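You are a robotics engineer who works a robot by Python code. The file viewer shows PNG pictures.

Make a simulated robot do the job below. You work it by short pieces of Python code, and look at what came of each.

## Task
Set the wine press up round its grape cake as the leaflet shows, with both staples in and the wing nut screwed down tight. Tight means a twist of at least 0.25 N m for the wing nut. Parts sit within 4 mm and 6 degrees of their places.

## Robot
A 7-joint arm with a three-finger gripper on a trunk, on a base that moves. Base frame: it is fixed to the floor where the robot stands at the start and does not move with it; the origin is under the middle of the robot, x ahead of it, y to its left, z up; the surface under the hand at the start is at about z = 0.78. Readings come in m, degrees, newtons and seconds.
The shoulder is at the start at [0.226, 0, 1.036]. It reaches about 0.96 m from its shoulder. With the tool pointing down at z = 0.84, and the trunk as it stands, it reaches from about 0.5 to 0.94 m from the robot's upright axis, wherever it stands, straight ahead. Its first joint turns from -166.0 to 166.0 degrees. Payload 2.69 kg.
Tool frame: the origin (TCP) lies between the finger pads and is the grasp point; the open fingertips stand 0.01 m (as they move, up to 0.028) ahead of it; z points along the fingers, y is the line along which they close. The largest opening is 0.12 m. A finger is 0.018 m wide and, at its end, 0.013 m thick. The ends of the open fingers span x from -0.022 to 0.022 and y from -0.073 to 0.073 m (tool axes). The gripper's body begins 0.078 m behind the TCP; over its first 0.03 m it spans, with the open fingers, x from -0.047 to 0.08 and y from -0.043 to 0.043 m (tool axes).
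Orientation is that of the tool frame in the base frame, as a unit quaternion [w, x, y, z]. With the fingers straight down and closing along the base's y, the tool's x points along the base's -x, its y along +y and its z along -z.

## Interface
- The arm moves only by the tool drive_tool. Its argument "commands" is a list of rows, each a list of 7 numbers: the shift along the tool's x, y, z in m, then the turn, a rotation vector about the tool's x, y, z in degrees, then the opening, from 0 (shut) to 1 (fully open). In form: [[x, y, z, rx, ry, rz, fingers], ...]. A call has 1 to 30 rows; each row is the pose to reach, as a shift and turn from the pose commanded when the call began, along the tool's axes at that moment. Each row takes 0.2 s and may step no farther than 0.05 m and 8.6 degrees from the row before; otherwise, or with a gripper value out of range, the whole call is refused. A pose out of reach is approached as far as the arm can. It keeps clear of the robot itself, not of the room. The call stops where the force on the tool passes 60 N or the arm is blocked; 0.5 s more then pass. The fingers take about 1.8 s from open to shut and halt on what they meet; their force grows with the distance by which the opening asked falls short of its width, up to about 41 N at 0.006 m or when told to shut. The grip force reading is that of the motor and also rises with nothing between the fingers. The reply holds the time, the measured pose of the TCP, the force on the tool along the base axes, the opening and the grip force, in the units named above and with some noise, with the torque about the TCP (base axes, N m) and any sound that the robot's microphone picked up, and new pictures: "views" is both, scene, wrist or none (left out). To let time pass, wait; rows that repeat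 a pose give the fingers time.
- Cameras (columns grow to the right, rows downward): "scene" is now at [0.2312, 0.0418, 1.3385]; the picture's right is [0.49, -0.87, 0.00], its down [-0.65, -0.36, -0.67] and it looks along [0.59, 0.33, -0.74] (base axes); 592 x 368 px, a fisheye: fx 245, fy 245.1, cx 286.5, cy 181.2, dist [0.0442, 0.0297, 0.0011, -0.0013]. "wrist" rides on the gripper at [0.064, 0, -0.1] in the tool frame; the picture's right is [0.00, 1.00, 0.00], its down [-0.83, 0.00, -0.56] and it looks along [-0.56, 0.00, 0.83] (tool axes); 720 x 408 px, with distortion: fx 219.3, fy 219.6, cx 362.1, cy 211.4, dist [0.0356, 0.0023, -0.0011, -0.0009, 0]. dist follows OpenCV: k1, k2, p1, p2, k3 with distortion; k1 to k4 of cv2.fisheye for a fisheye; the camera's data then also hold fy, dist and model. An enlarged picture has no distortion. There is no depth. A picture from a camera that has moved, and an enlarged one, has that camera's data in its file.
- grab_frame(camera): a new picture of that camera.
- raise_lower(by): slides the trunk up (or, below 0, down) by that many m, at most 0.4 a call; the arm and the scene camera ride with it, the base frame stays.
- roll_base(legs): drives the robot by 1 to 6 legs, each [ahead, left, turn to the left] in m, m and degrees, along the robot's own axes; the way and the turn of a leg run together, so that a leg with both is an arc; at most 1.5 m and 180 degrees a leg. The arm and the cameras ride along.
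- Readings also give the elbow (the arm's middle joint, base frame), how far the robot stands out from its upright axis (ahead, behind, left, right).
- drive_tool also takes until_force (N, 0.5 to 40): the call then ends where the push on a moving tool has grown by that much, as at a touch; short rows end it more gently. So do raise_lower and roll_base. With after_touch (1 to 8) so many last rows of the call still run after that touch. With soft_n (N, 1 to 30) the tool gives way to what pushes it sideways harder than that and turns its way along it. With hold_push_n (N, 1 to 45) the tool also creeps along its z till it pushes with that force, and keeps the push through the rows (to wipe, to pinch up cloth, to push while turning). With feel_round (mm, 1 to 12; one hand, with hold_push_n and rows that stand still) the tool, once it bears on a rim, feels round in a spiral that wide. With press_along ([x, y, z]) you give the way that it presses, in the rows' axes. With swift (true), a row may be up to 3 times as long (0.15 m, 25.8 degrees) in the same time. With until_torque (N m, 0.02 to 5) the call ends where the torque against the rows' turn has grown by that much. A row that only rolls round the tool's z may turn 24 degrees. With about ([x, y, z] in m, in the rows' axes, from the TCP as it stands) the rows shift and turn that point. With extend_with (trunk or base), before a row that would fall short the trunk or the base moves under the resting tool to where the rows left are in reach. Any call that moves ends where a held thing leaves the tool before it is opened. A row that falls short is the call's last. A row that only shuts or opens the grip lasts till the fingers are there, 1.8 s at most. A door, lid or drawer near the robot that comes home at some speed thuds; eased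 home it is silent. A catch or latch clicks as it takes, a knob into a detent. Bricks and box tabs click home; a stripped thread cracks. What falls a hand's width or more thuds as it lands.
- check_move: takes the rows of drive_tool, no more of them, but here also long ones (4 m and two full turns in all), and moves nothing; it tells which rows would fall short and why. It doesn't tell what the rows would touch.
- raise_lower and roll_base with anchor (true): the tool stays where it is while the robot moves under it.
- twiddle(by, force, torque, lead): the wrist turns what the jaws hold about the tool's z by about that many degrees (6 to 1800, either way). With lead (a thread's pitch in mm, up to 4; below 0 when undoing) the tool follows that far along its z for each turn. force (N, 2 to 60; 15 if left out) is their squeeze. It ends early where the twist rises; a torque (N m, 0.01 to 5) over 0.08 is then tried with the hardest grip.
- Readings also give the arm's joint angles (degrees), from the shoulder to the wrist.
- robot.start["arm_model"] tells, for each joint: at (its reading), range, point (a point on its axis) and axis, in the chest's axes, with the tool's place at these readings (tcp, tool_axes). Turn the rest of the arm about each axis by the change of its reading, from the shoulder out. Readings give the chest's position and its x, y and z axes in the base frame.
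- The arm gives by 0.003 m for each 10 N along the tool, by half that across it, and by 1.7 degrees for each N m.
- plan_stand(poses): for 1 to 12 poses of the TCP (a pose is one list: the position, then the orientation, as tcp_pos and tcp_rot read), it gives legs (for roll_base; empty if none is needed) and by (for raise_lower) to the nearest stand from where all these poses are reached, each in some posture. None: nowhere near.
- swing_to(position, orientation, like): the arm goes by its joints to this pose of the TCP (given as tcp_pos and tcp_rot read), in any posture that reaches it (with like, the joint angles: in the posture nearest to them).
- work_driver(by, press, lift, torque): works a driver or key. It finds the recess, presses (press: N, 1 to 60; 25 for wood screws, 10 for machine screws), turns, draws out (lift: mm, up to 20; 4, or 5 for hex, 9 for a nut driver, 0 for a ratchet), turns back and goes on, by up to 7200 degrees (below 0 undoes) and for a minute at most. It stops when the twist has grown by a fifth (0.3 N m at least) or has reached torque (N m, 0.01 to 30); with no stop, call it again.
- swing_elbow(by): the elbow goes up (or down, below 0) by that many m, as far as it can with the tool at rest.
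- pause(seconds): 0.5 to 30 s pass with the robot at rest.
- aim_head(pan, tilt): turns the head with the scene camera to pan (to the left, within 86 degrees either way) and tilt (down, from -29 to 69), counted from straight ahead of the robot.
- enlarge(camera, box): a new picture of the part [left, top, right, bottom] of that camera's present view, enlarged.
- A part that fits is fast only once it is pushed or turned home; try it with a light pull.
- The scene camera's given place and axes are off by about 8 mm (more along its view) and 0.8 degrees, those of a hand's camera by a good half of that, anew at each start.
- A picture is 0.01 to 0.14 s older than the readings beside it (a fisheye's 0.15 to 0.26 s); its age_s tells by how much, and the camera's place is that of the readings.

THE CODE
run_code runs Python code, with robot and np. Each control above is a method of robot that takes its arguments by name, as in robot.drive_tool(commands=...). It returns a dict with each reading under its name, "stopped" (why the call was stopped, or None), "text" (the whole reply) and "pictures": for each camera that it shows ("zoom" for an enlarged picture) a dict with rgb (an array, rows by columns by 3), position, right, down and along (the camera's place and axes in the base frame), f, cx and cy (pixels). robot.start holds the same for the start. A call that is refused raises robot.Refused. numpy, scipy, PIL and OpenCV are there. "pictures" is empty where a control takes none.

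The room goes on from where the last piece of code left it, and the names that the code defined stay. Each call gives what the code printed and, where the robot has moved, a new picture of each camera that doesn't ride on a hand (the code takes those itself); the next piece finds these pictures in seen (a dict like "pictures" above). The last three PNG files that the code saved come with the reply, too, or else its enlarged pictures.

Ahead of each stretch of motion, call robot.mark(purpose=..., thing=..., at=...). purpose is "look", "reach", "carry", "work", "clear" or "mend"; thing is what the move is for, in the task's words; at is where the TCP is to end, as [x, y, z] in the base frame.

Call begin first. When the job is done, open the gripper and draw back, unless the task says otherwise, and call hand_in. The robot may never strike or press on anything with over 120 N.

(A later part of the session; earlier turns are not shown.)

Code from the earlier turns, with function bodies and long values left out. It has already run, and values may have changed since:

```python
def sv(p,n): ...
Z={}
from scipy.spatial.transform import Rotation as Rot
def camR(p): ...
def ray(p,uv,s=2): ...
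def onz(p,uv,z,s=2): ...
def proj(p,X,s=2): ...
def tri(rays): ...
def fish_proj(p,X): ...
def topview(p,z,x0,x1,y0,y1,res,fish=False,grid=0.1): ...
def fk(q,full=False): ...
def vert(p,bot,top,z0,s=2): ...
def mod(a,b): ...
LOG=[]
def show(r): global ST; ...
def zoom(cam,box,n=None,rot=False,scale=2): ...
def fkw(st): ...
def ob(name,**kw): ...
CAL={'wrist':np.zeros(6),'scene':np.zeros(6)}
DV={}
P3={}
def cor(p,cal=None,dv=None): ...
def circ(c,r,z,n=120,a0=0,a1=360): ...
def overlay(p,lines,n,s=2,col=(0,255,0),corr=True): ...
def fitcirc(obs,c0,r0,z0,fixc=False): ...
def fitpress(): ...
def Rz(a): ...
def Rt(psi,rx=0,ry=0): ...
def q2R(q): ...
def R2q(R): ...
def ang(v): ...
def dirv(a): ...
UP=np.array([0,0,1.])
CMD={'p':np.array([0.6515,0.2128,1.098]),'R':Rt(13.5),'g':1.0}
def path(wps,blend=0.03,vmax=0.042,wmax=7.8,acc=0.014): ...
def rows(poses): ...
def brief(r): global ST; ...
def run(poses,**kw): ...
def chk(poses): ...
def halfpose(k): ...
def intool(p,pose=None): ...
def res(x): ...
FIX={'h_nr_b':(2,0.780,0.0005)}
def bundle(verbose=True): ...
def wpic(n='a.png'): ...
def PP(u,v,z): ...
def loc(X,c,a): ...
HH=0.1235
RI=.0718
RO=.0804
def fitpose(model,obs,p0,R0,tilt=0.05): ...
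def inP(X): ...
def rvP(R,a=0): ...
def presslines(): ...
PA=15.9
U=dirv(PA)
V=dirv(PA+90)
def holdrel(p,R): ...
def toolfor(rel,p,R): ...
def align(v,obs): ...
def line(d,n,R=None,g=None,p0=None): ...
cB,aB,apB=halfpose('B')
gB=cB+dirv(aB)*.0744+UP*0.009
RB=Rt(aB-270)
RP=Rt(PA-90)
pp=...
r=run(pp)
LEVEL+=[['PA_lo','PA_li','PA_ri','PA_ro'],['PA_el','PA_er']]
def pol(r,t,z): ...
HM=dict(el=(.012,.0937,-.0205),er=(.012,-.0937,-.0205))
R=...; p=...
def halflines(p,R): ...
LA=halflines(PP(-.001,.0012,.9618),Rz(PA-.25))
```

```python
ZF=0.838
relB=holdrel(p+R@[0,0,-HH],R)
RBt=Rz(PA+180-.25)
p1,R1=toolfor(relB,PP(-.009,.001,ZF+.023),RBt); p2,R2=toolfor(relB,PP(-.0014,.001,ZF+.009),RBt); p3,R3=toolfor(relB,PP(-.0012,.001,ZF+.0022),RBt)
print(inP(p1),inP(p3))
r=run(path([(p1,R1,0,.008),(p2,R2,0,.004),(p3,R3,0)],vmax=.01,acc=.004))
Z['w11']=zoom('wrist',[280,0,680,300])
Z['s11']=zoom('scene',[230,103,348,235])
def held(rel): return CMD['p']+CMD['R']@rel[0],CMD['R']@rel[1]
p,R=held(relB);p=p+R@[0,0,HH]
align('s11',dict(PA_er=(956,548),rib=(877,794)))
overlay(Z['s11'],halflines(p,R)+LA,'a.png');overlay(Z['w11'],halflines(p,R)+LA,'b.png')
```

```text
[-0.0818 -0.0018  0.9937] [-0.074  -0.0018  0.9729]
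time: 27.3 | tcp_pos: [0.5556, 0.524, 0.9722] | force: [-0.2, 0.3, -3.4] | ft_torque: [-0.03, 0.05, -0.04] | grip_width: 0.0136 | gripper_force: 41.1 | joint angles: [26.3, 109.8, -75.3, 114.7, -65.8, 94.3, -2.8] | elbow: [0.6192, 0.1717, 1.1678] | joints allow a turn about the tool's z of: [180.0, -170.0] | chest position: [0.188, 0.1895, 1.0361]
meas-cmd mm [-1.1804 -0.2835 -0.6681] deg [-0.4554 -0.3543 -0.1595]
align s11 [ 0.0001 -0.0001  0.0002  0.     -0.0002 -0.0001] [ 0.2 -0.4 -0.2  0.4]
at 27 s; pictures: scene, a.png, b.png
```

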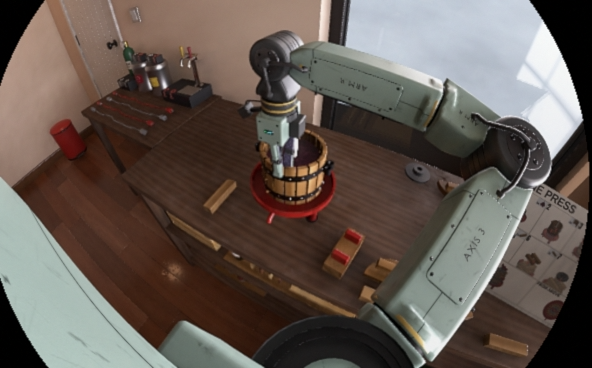

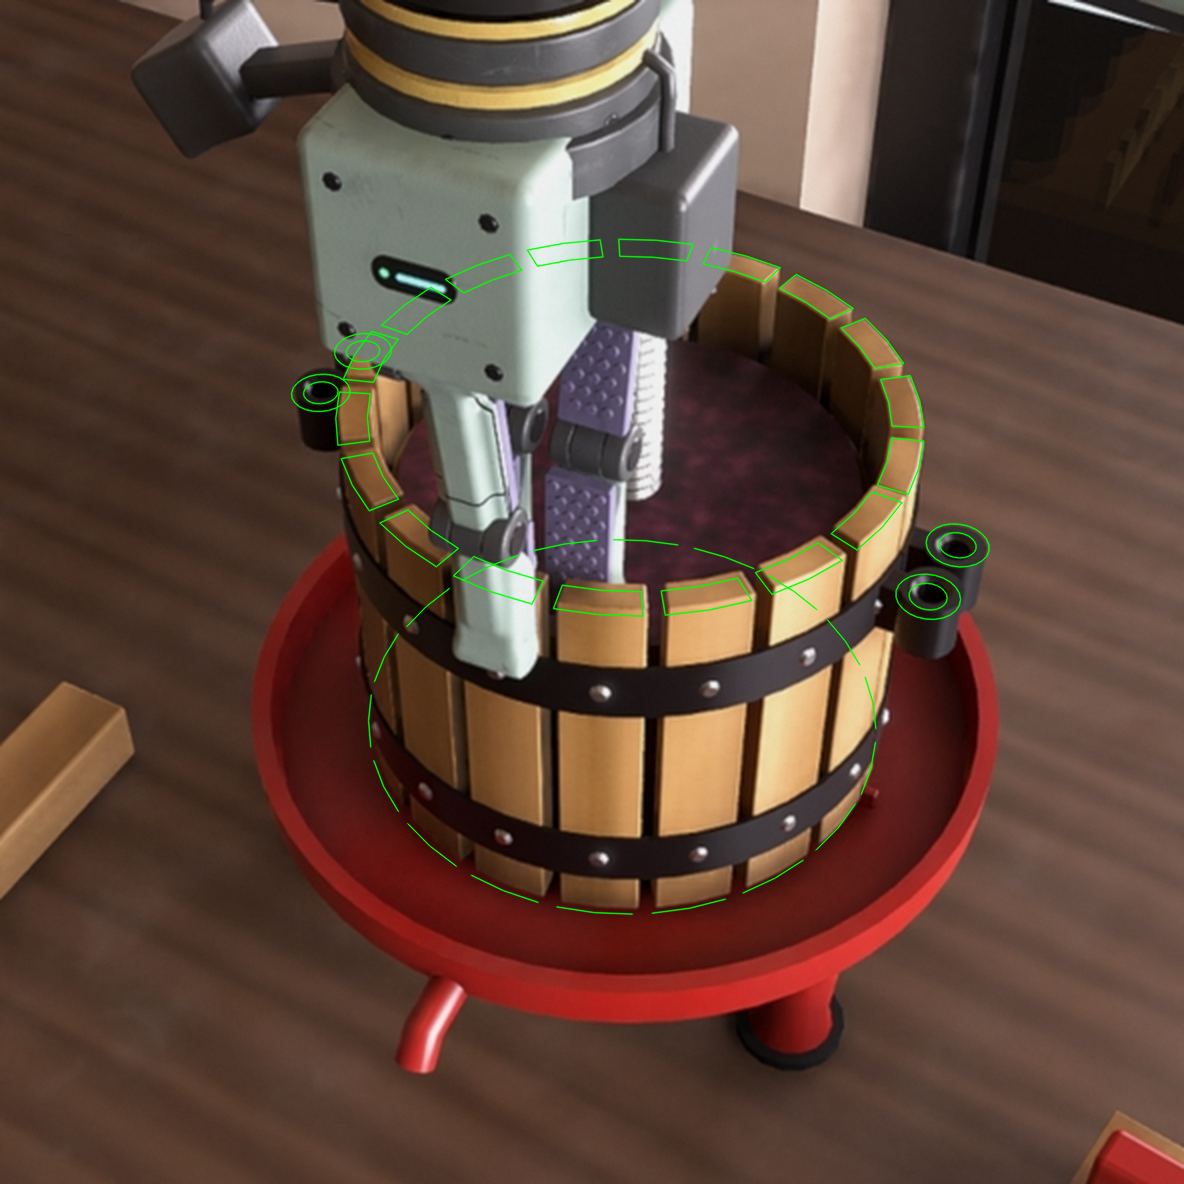

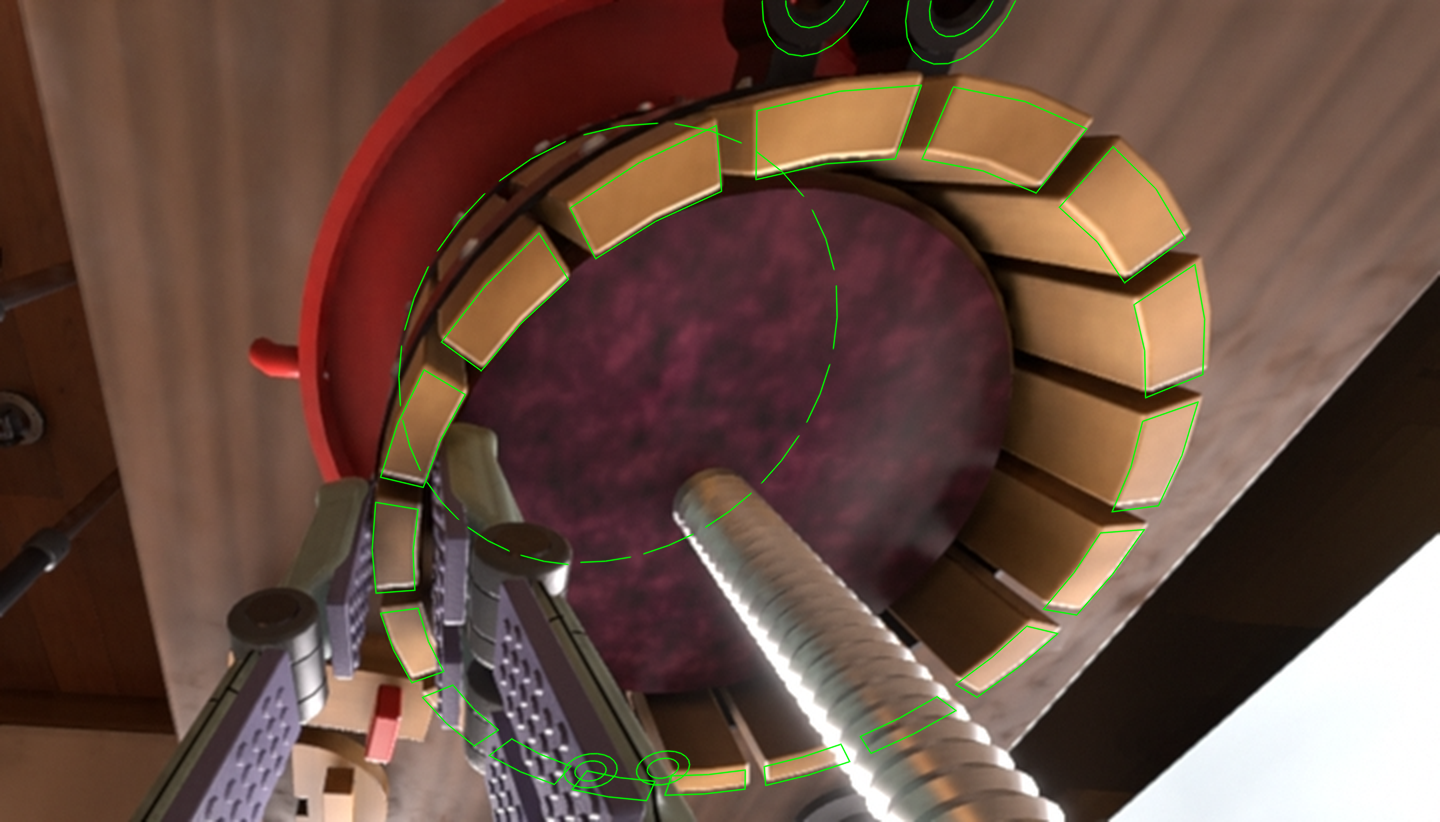

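```python
def down(d,n,f=3,**kw):
    p0=CMD['p'].copy();R0=CMD['R'].copy()
    r=run(line(-UP*d,n),until_force=f,**kw)
    if r['stopped']:
        z=np.mean([r['tcp_pos'][2],fkw(r)[0][2]]); CMD.update(p=np.array([p0[0],p0[1],z]),R=R0); print('went down',p0[2]-z)
    return r
r=down(.004,5,2.5)
Z['w12']=zoom('wrist',[430,0,680,150],'b.png')
Z['s12']=zoom('scene',[248,120,342,210],'a.png')
```

```text
time: 28.9 | tcp_pos: [0.5577, 0.5245, 0.9714] | force: [0.1, 0.1, -2.8] | ft_torque: [-0.02, 0.1, 0.0] | grip_width: 0.0136 | gripper_force: 40.3 | joint angles: [26.5, 109.7, -75.5, 114.8, -66.0, 94.2, -2.9] | elbow: [0.6224, 0.1688, 1.166] | joints allow a turn about the tool's z of: [180.0, -170.0] | chest position: [0.188, 0.1894, 1.0361] | stopped in row 5: the force on the tool changed by as much as was asked; the commanded pose now lies on the row's line, as far along as the tool got
STOPPED stopped in row 5: the force on the tool changed by as much as was asked; the commanded pose now lies on the row's line, as far along as the tool got
meas-cmd mm [0. 0. 0.] deg [-0.2957 -0.3284 -0.2273]
went down 0.0018108522365706259
at 29 s; pictures: scene, b.png, a.png
```

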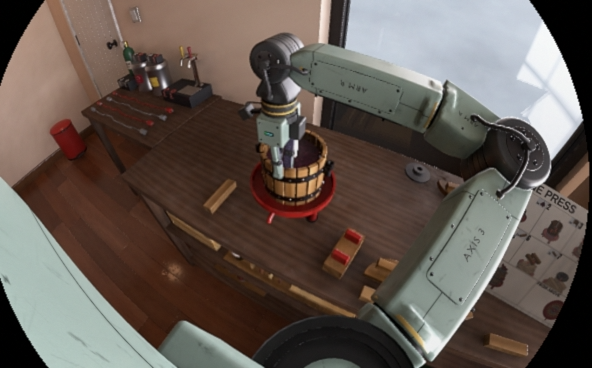

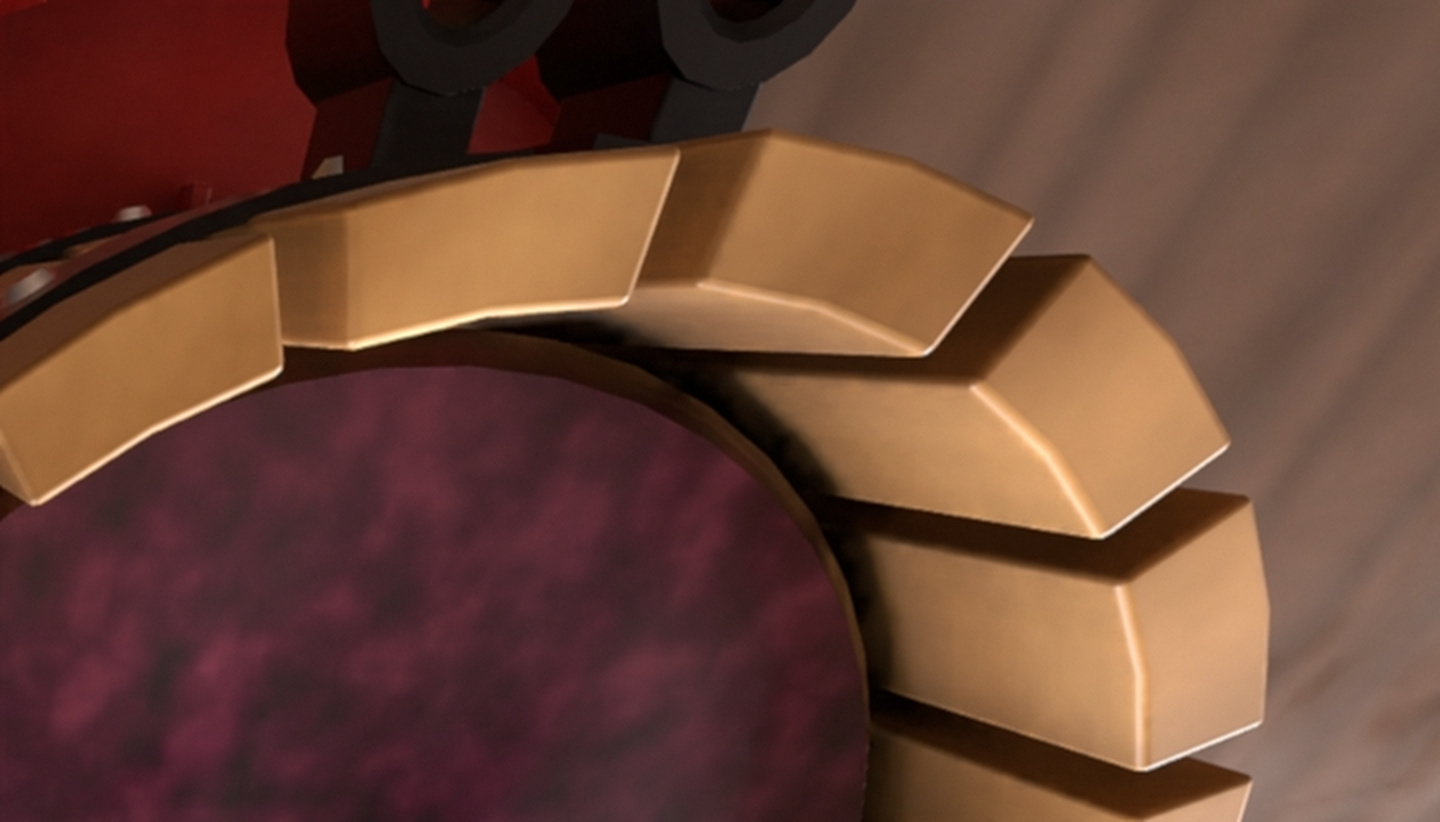

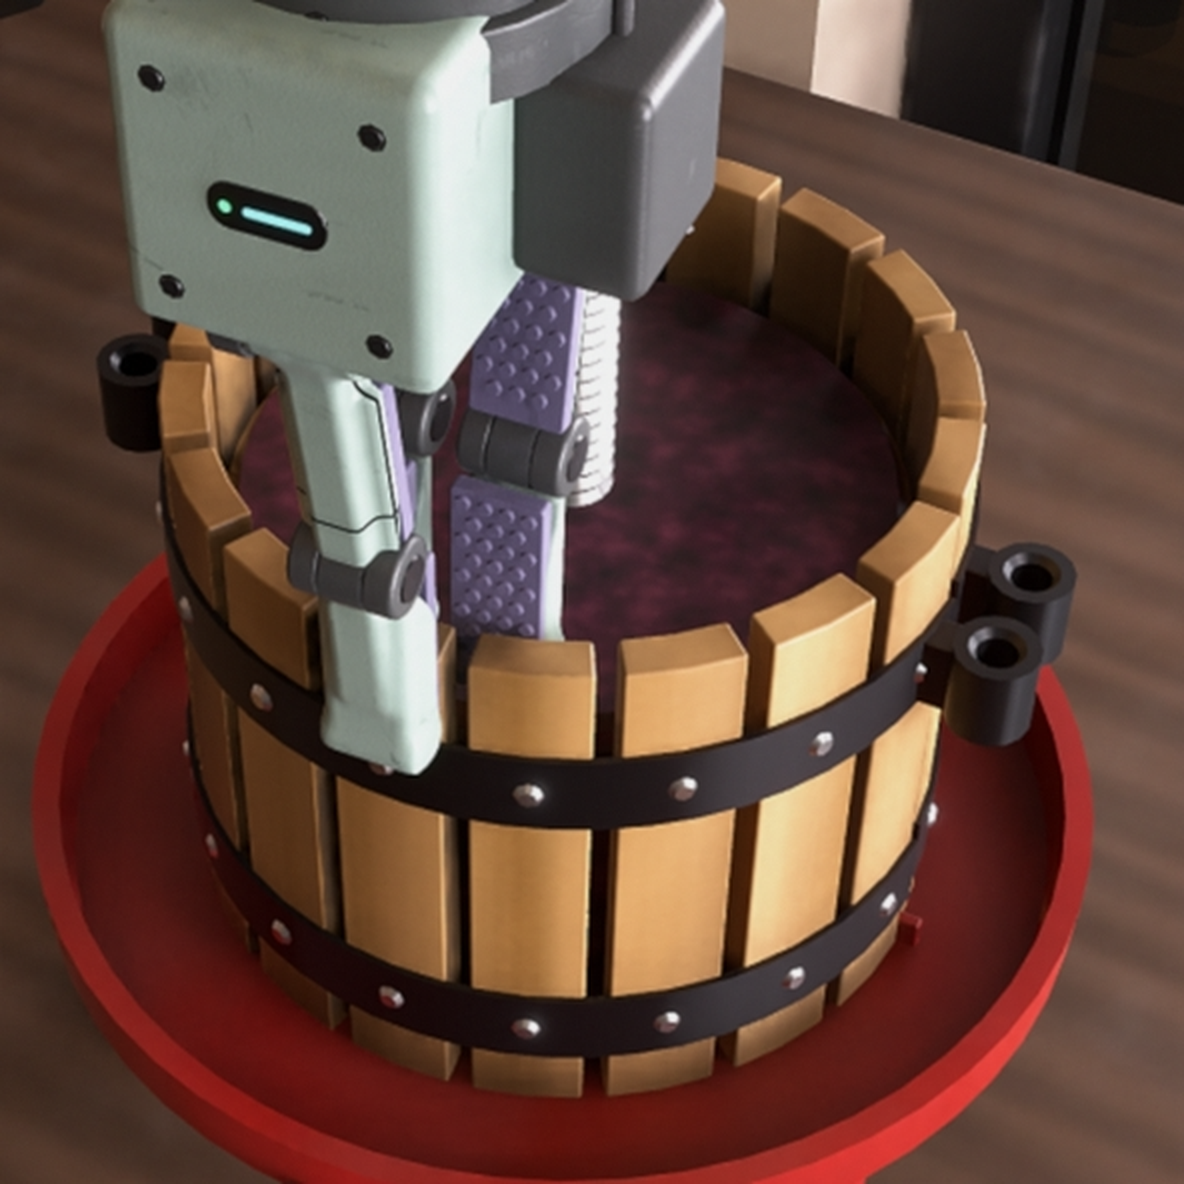

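```python
align('s12',dict(PA_er=(1032,573),rib=(919,921)))
align('w12',dict(PA_lo=(768,128),PA_li=(700,284)))
for uv in [(1032,573),(997,650),(137,357)]: print(inP(onz(cor(Z['s12']),uv,.9413)))
for uv in [(768,128),(700,284),(681,148),(628,304)]: print(inP(onz(cor(Z['w12']),uv,.962)))
for uv in [(440,93),(715,86)]: print(inP(onz(cor(Z['w12']),uv,.9413)))
def boxlines(c,R,h):
    S=np.array([[sx,sy,sz] for sx in(-1,1) for sy in(-1,1) for sz in(-1,1)]);X=(S*h)@R.T+c
    return [X[[i,j]] for i in range(8) for j in range(i) if np.abs(S[i]-S[j]).sum()==2]
hc=np.mean([P3[n] for n in('h_nl','h_nr','h_fl','h_fr')],0);ha=ang(P3['h_fl']+P3['h_fr']-P3['h_nl']-P3['h_nr']);print(hc,ha)
print(loc(tri([ray(cor(Z['w1_stap']),(1185,260)),ray(cor(Z['s8b']),(203,336))])[0],hc,ha),loc(tri([ray(cor(Z['w1_stap']),(1068,641)),ray(cor(Z['s8b']),(318,145))])[0],hc,ha))
L=sum([boxlines(hc+dirv(ha)*s*.0345+UP*.013,Rz(ha),np.array([.0075,.02,.013])) for s in(-1,1)],[])
overlay(Z['s8b'],L,'a.png');overlay(Z['w8b'],L,'b.png')
```

```text
align s12 [-0.0001 -0.0001  0.0003 -0.0004  0.0001  0.    ] [-0.1 -0.9  0.1  1. ]
align w12 [ 0.0004  0.0013 -0.0026  0.0001  0.0004  0.0003] [-0.6  3.8  0.7 -4.3]
[ 0.0091 -0.0928  0.9413]
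[-0.0136 -0.094   0.9413]
[-0.0118  0.0939  0.9413]
[0.002  0.0813 0.962 ]
[0.0017 0.0725 0.962 ]
[-0.0034  0.08    0.962 ]
[-0.003   0.0712  0.962 ]
[-0.0116  0.0849  0.9413]
[0.0101 0.0862 0.9413]
[0.5667 0.3246 0.8146] 6.166776005001975
[-0.032  -0.0004  0.0236] [ 0.0318 -0.0005  0.0241]
at 29 s; pictures: a.png, b.png
```

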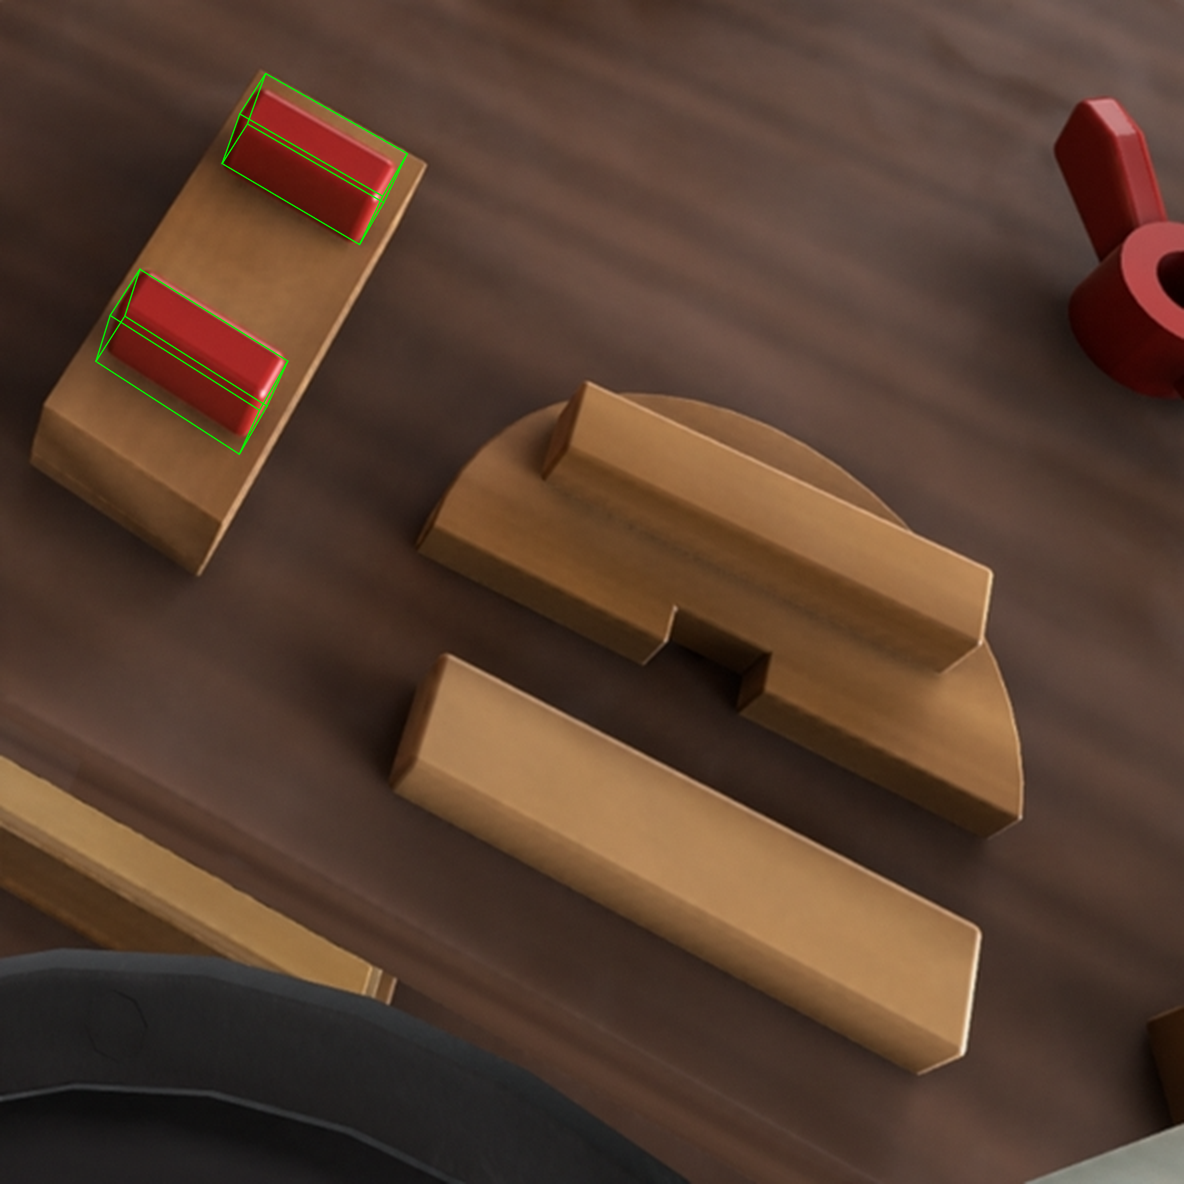

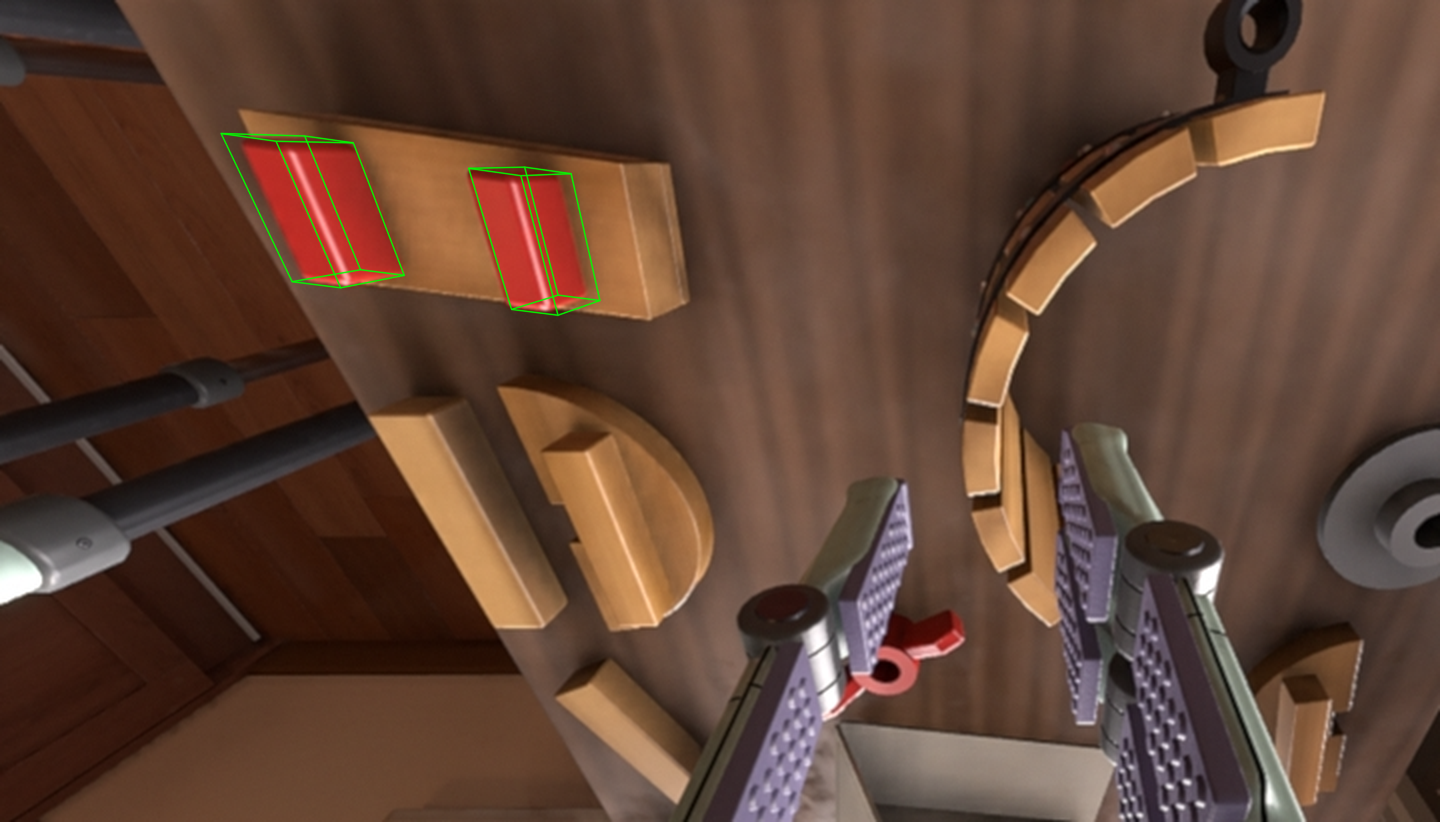

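```python
S1=hc+dirv(ha)*.032+UP*.024; S2=hc-dirv(ha)*.032+UP*.024; RS=Rt(ha-90)
p0=CMD['p']+V*.0012-UP*.0006;R0=CMD['R']
robot.mark(purpose='clear',thing='basket half',at=list(p0+UP*.05))
r=run([(p0+UP*.0004,R0,0),(p0,R0,0),(p0,R0,0.27)])
robot.mark(purpose='reach',thing='staple',at=list(S1+UP*.0165))
pp=path([(p0+UP*.055,R0,0.28,.025),(S1+UP*.16+V*.02,RS,0.28,.06),(S1+UP*.045,RS,0.28)])
chk(pp+[(S2+UP*.045,RS,.28),(S2+UP*.016,RS,.28)])
r=run(pp)
Z['w14']=zoom('wrist',[170,90,470,280],'a.png')
Z['s14']=zoom('scene',[248,120,342,210],'b.png')
```

```text
time: 30.0 | tcp_pos: [0.5572, 0.5249, 0.9702] | force: [-0.2, -0.2, -0.2] | ft_torque: [0.0, 0.03, -0.01] | grip_width: 0.0328 | gripper_force: 0.0 | joint angles: [26.4, 109.4, -75.6, 114.6, -66.0, 94.0, -3.0] | elbow: [0.6174, 0.171, 1.1663] | joints allow a turn about the tool's z of: [180.0, -170.0] | chest position: [0.1879, 0.1894, 1.0362]
meas-cmd mm [ 0.7483 -0.5375 -0.2573] deg [-0.0018 -0.1167 -0.3207]
14 rows; every row is in reach
time: 32.9 | tcp_pos: [0.5993, 0.3266, 0.8828] | force: [1.0, -0.2, 0.7] | ft_torque: [0.0, -0.04, -0.03] | grip_width: 0.0328 | gripper_force: 0.0 | joint angles: [61.5, 96.3, -77.7, 134.5, -77.1, 94.1, -8.6] | elbow: [0.5494, -0.0306, 1.0848] | joints allow a turn about the tool's z of: [190.0, -160.0] | chest position: [0.1879, 0.1894, 1.0362]
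meas-cmd mm [ 0.7856 -1.3964 -0.8451] deg [ 0.0087 -0.1617 -0.0901]
at 33 s; pictures: scene, a.png, b.png
```

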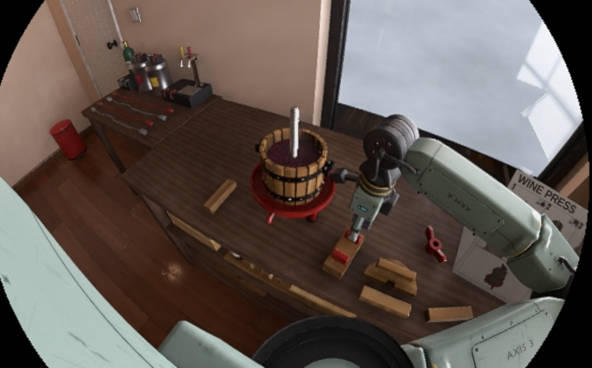

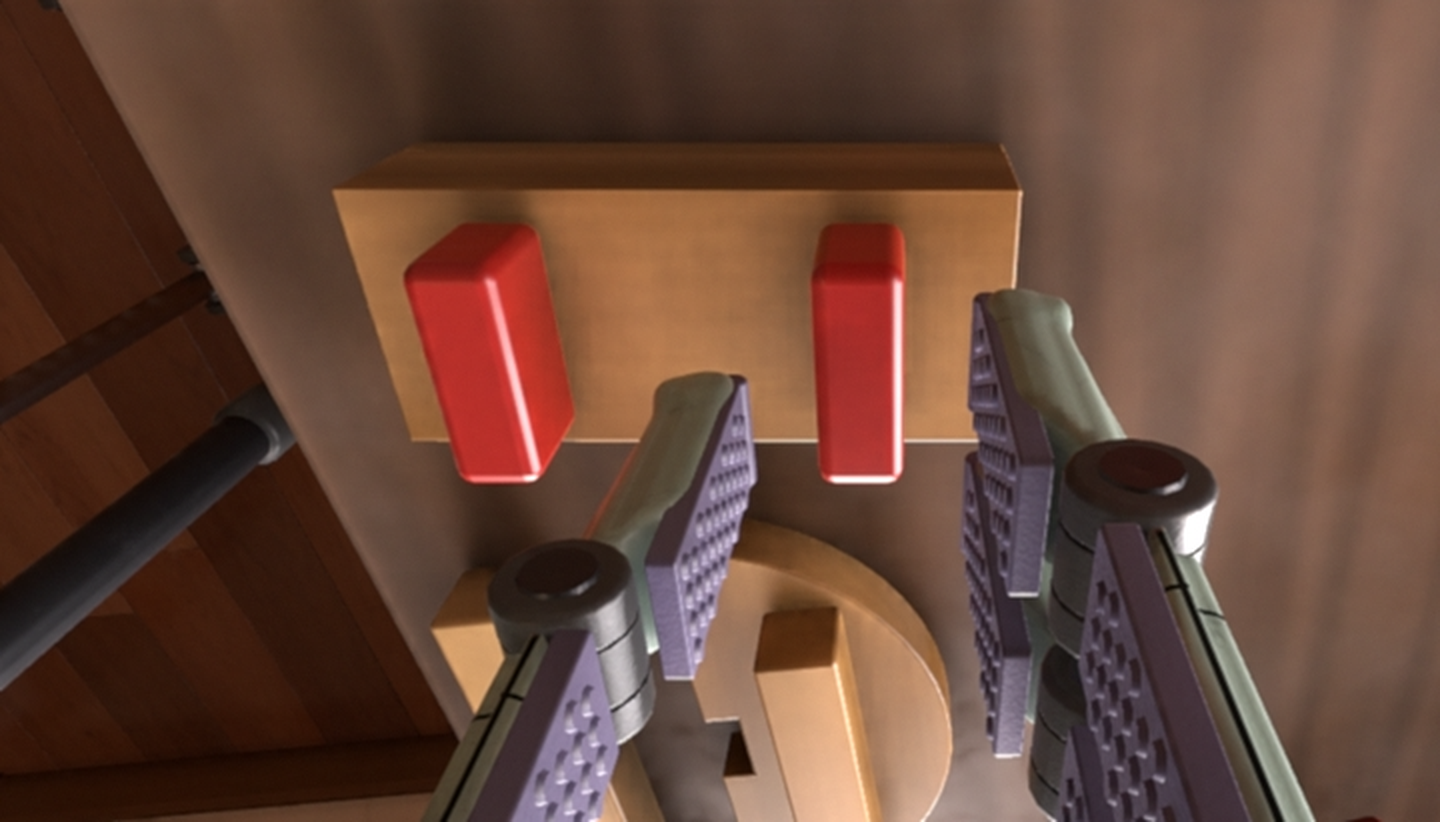

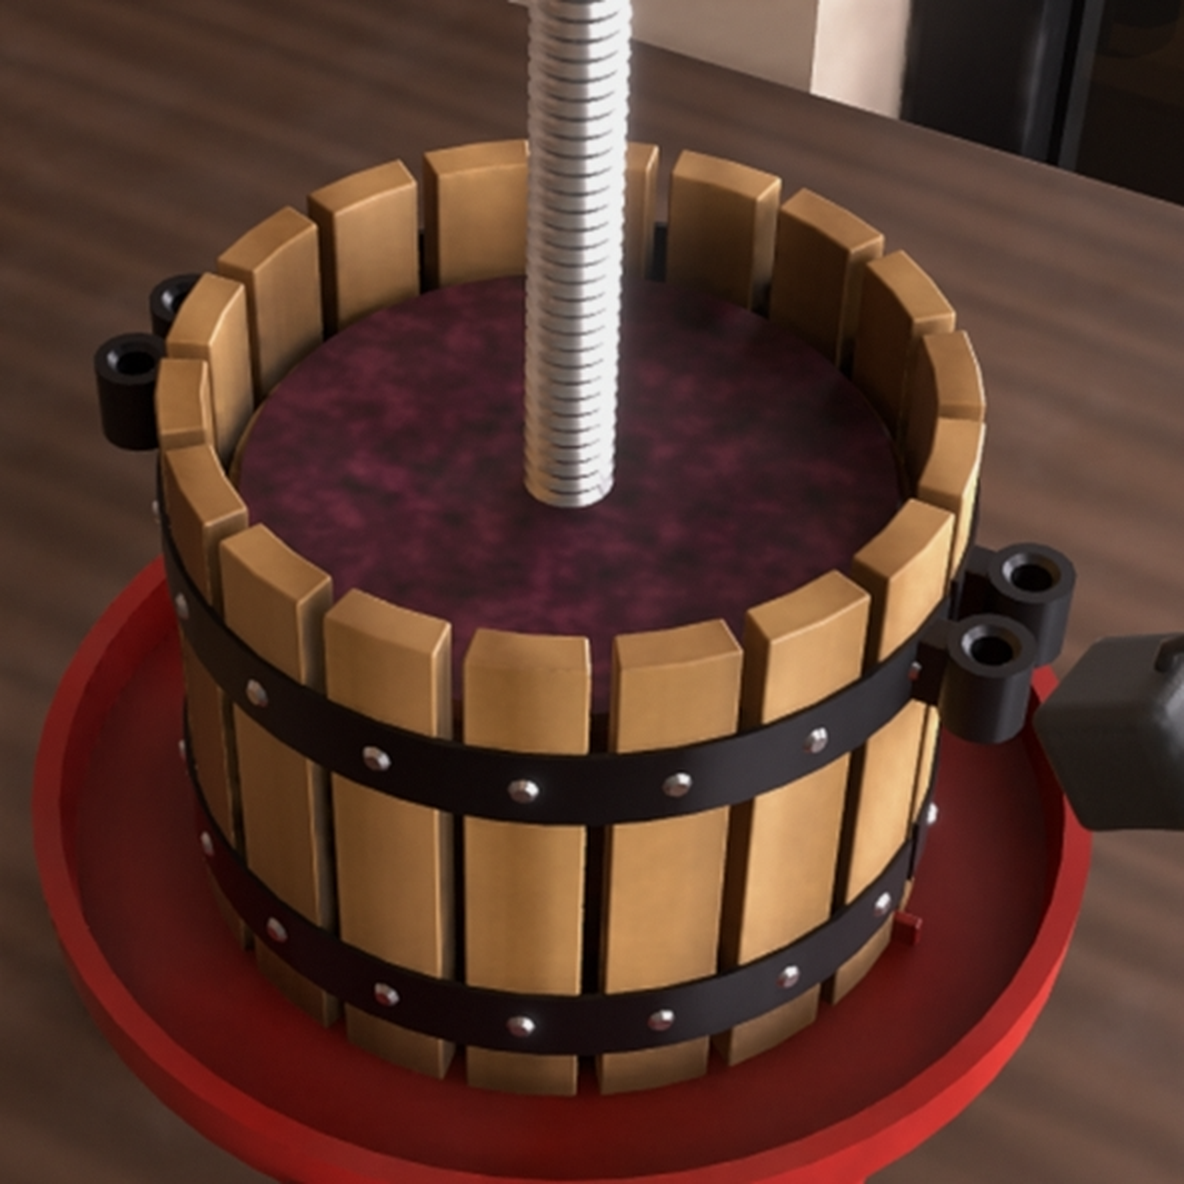

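```python
for n,uv in dict(h_nl=(332,189),h_fl=(1022,191),h_nr=(412,440),ni_l=(738,719),ni_r=(755,775),n_l=(705,721),n_r=(722,777)).items(): ob(n,w14=uv)
ob('h_fl_b',w14=(1002,144),w8b=(669,164));LEVEL[0].append('h_fl_b')
bundle(False); print(CAL)
T=[];RR=[]
for v in ('w2_f','w4_a','w8','w10','w14'):
    l=LOG[Z[v]['st']-1];pf,Rf=fkw(l); c=l.get('cmd',{'p':l['tcp_pos'],'R':q2R(l['tcp_rot'])})
    pm=(np.array(l['tcp_pos'])+c['p'])/2; Rm=Rot.from_matrix([q2R(l['tcp_rot']),c['R']]).mean().as_matrix()
    o=intool(Z[v],{'p':pm,'R':Rm});T.append(o['position']);RR.append(camR(o));print(v,o['position'],np.degrees(Rot.from_matrix(camR(o)@RR[0].T).as_rotvec()),DV[('wrist',Z[v]['st'])])
CTp=np.mean(T,0);CTR=Rot.from_matrix(RR).mean().as_matrix()
def toolcam(p):
    o=dict(p);o['position']=CTp;o['right'],o['down'],o['along']=CTR.T;return o
for uv in [(746,379),(757,478),(974,300),(970,412),(964,456),(962,545)]: print(onz(toolcam(Z['w14']),uv,.027))
for uv in [(472,185),(490,343),(892,66),(882,236),(875,303),(866,443)]: print(onz(toolcam(Z['w2_f']),uv,.027))
hc=np.mean([P3[n] for n in('h_nl','h_nr','h_fl','h_fr')],0);print(hc)
for uv in [(812,275),(904,275),(820,476),(902,476)]: print(loc(onz(cor(Z['w14']),uv,hc[2]+.0225),hc,ha))
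align('s14',dict(PA_er=(1032,573),rib=(919,921),sp_base=(569,476)))
for uv in [(1032,573),(991,647),(133,355),(186,293)]: print(inP(onz(cor(Z['s14']),uv,.9413)))
```

```text
{'wrist': array([ 0.0064, -0.0034, -0.0057, -0.004 , -0.0043, -0.0005]), 'scene': array([ 0.0021, -0.0007,  0.0036,  0.0004, -0.0011,  0.0013])}
w2_f [ 0.0701  0.0052 -0.1024] [-0.  0.  0.] [ 0.0009  0.      0.0008  0.001   0.0008 -0.0002]
w4_a [ 0.0704  0.0057 -0.1025] [-0.0833 -0.2049  0.0569] [-0.0002 -0.0002  0.0002 -0.0002  0.0005 -0.0006]
w8 [ 0.0697  0.0039 -0.1016] [-0.1421 -0.0657 -0.0447] [-0.0005  0.0011  0.0002  0.      0.0002 -0.0006]
w10 [ 0.0712  0.0053 -0.1023] [-0.1557 -0.3597  0.1268] [-0.     -0.0008  0.0004 -0.002  -0.0011 -0.0012]
w14 [ 0.0704  0.0053 -0.1013] [-0.2761 -0.0917 -0.0266] [ 0.0001 -0.0001 -0.0001  0.0002 -0.0001  0.0008]
[ 0.009  -0.0171  0.027 ]
[-0.008  -0.0168  0.027 ]
[0.0212 0.0158 0.027 ]
[0.0037 0.0161 0.027 ]
[-0.0039  0.0155  0.027 ]
[-0.0207  0.0159  0.027 ]
[ 0.009  -0.0207  0.027 ]
[-0.0091 -0.0206  0.027 ]
[0.0212 0.0194 0.027 ]
[0.0036 0.0195 0.027 ]
[-0.0041  0.0193  0.027 ]
[-0.0217  0.0193  0.027 ]
[0.5668 0.3247 0.8146]
[0.0246 0.0176 0.0225]
[0.0391 0.0176 0.0225]
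[ 0.0244 -0.0193  0.0225]
[ 0.039  -0.0193  0.0225]
align s14 [ 0.0001 -0.0001  0.0002 -0.0003  0.0002 -0.0003] [-0.4 -0.8 -0.1  1.1  0.5 -0.2]
[ 0.0093 -0.0928  0.9413]
[-0.0131 -0.0927  0.9413]
[-0.0112  0.0951  0.9413]
[0.0113 0.0956 0.9413]
at 33 s; pictures: none, as the robot has not moved
```

```python
CTp[1]+=0.0006
ZE=.9413; ER=PP(-.0019,-.0927,ZE); EL=PP(-.0003,.0951,ZE)
g=S1+UP*.0165-dirv(ha+90)*.0006+dirv(ha)*.0003
r=run(path([(g,RS,.21)],acc=.008)+[(g,RS,0)])
assert .009<r['grip_width']<.017
Z['w15']=zoom('wrist',[270,130,430,250],'c.png')
robot.mark(purpose='carry',thing='staple',at=list(ER+UP*.049))
RE=Rt(PA)
pp=path([(g+UP*.07,RS,0,.025),(g+UP*.17+V*.02,Rt(PA-35),0,.06),(ER+UP*.09,RE,0)],acc=.009)
chk(pp);r=run(pp)
Z['w16']=zoom('wrist',[270,110,430,250],'a.png')
Z['s16']=zoom('scene',[295,115,375,195],'b.png')
```

```text
time: 35.0 | tcp_pos: [0.5987, 0.3267, 0.8545] | force: [-0.6, 0.2, 0.3] | ft_torque: [0.02, 0.0, 0.01] | grip_width: 0.0154 | gripper_force: 40.1 | joint angles: [61.6, 94.7, -82.0, 135.4, -81.2, 92.1, -8.4] | elbow: [0.5461, -0.0335, 1.0709] | joints allow a turn about the tool's z of: [180.0, -160.0] | chest position: [0.1879, 0.1894, 1.0362]
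meas-cmd mm [-0.1772 -0.7321 -0.6451] deg [ 0.0087 -0.1617 -0.0901]
19 rows; every row is in reach
time: 39.2 | tcp_pos: [0.6509, 0.4564, 1.0333] | force: [-0.2, 1.1, 0.1] | ft_torque: [-0.01, -0.02, -0.01] | grip_width: 0.0154 | gripper_force: 41.1 | joint angles: [36.1, 107.7, -68.1, 104.9, -66.7, 105.2, -106.8] | elbow: [0.6097, 0.1135, 1.1582] | joints allow a turn about the tool's z of: [280.0, -60.0] | chest position: [0.1878, 0.1893, 1.0363]
meas-cmd mm [-0.1687 -0.2261  2.    ] deg [ 0.2586 -0.1952 -0.1582]
at 39 s; pictures: scene, c.png, a.png, b.png
```

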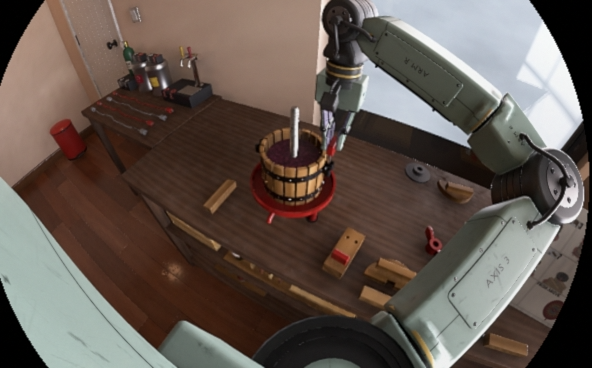

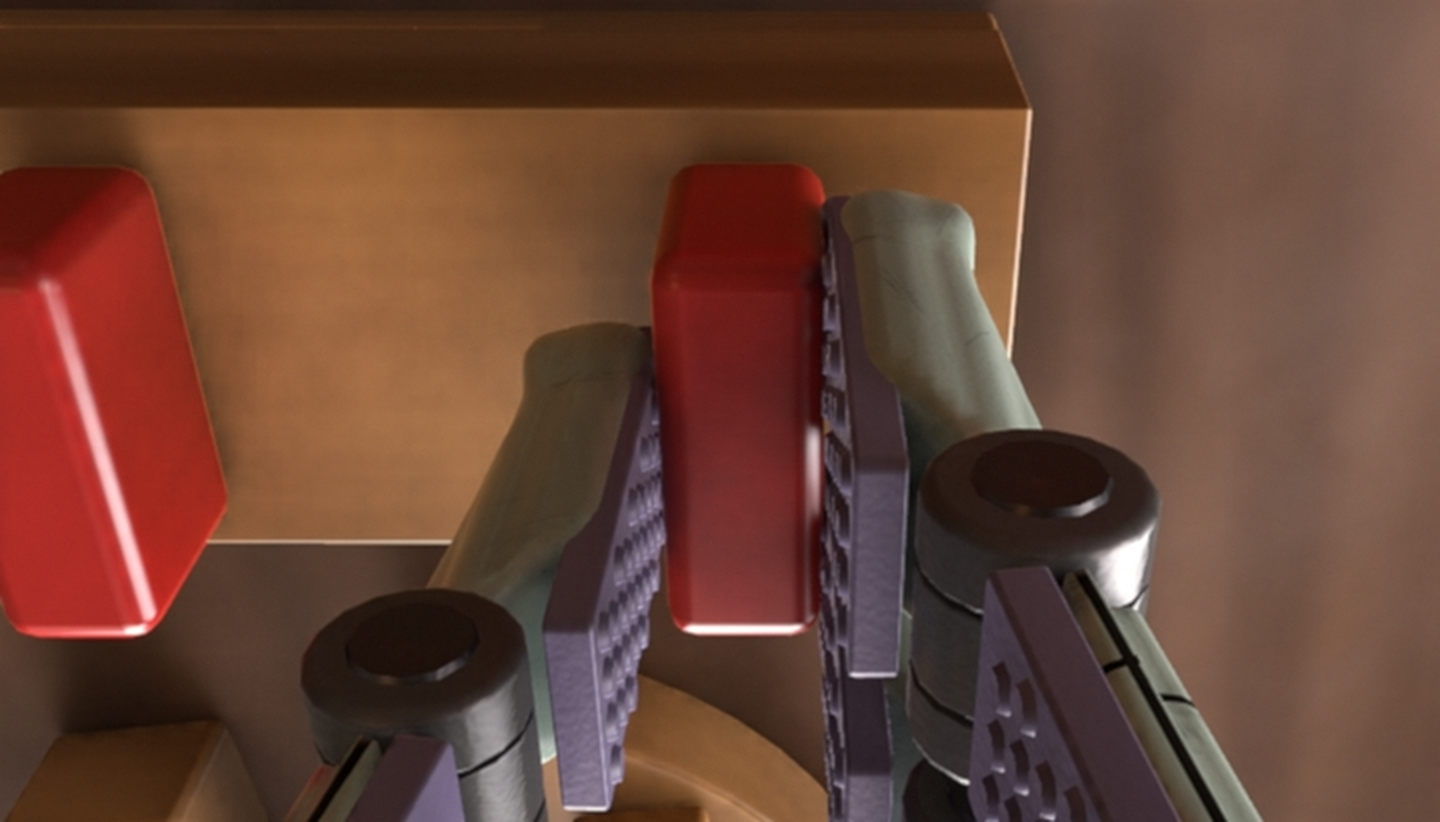

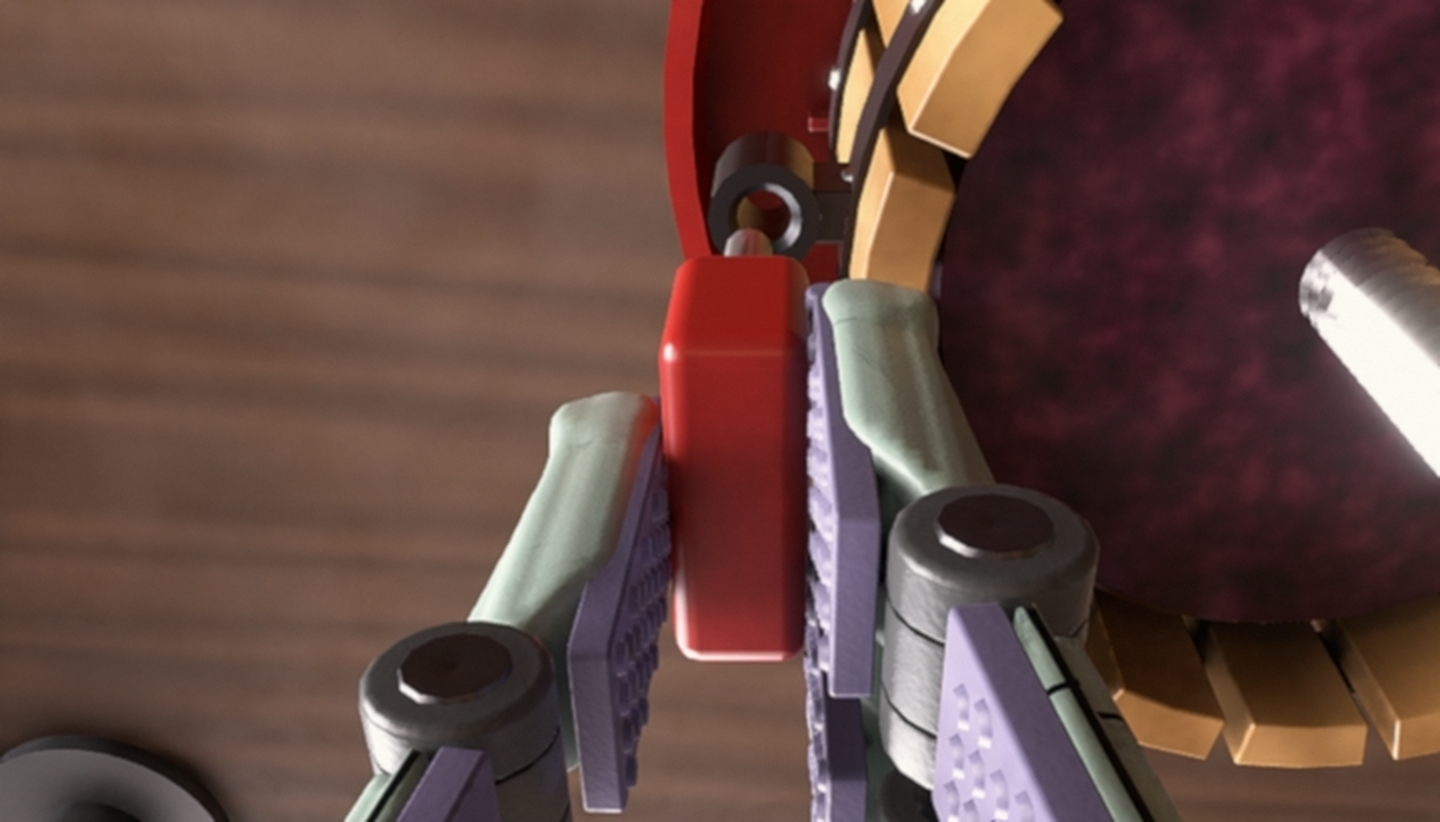

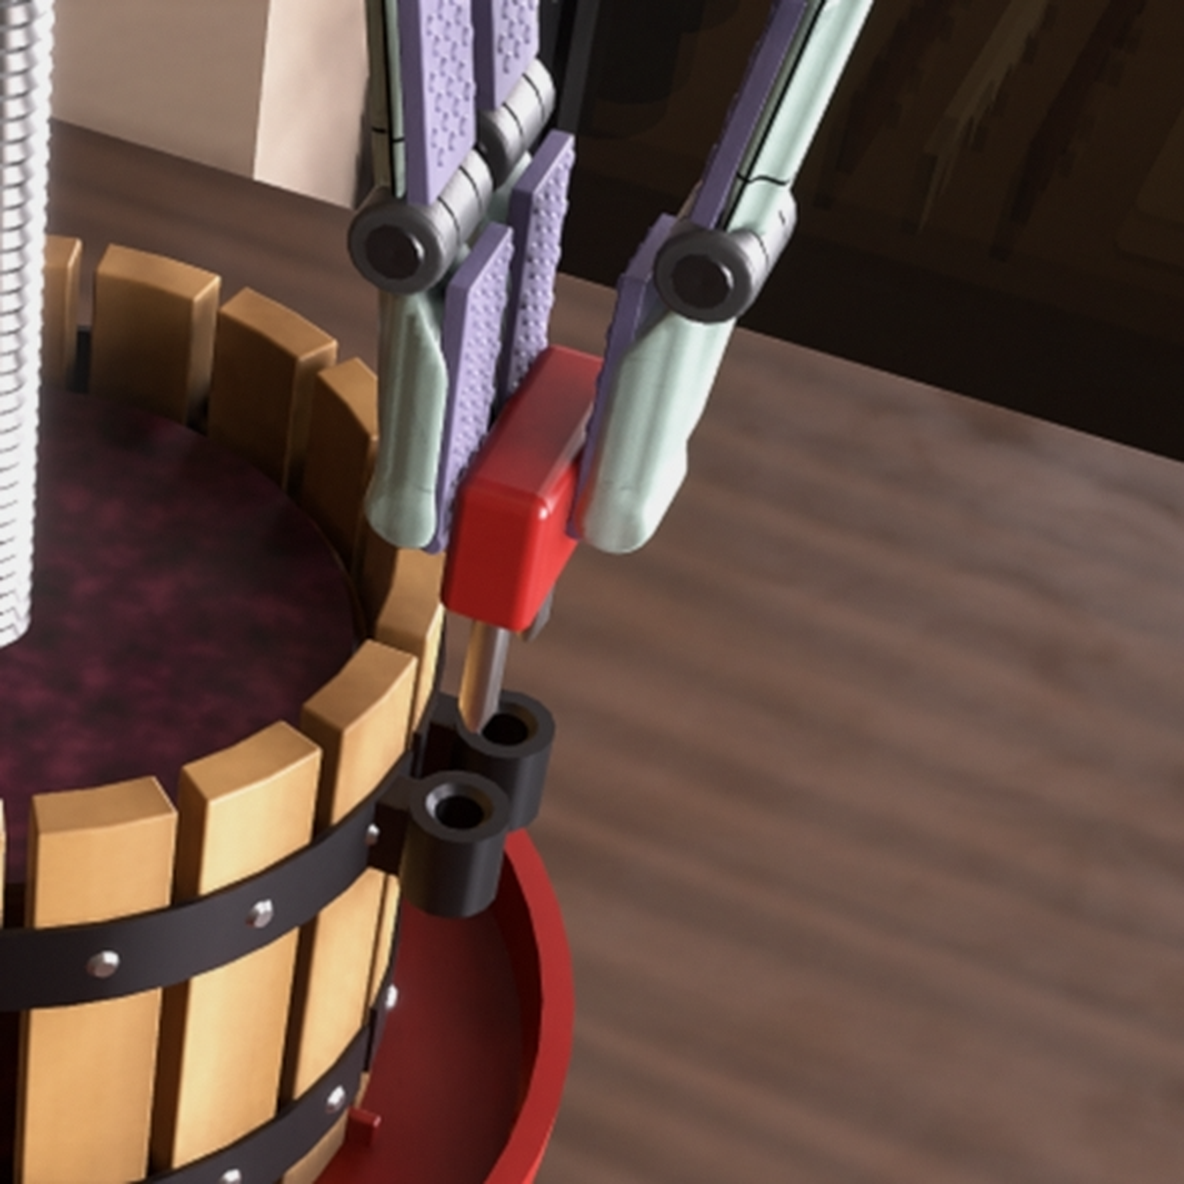

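```python
P3['PB_er']=PP(-.0131,-.0927,ZE);P3['PA_er']=PP(.0093,-.0928,ZE);P3['PB_el']=PP(-.0112,.0951,ZE)
align('s16',dict(PA_er=(508,724),PB_er=(459,806),rib=(377,1118)))
align('w16',dict(PB_er=(765,214),rib=(810,126),sp_base=(1352,283)))
X,e=tri([ray(cor(Z['s16']),(477,708)),ray(cor(Z['w16']),(748,251))]);print('leg',inP(X),e)
X,e=tri([ray(cor(Z['s16']),(459,806)),ray(cor(Z['w16']),(765,214))]);print('eye',inP(X),e)
def vistool(v):
    q=cor(Z[v]);R=camR(q)@CTR.T;return q['position']-R@CTp,R
pv,Rv=vistool('w16');print(inP(pv),inP(CMD['p']),np.degrees(Rot.from_matrix(Rv@CMD['R'].T).as_rotvec()))
def staplines(p,R,top=.0163):
    L=boxlines(p+R@[0,0,top+.012],R,np.array([.02,.007,.012]))
    for s in(-1,1): L+=[np.array([p+R@[s*.011,0,top+.024],p+R@[s*.011,0,top+.054]]),circ((s*.011,0),.003,top+.05,16)@R.T+p]
    return L
L=staplines(CMD['p'],CMD['R'])+[circ(P3[n],.005,ZE,24) for n in('PA_er','PB_er')]
overlay(Z['s16'],L,'a.png');overlay(Z['w16'],L,'b.png')
```

```text
align s16 [-0.0002  0.      0.0001 -0.0008  0.0001  0.0005] [-1.4 -1.   0.8  0.4  0.7  0.7]
align w16 [-0.0004 -0.0007  0.0007  0.0004 -0.0003 -0.0003] [-0.9 -0.9  0.3  0.6  0.6  0.4]
leg [-0.0165 -0.0939  0.967 ] [0.00044821212629175995, 0.0004482121262917897]
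eye [-0.013  -0.0925  0.9413] [3.737639507281647e-05, 3.737639507270949e-05]
[-0.005  -0.094   1.0336] [-0.0019 -0.0927  1.0313] [ 0.1733 -0.2558 -0.2129]
at 39 s; pictures: a.png, b.png
```

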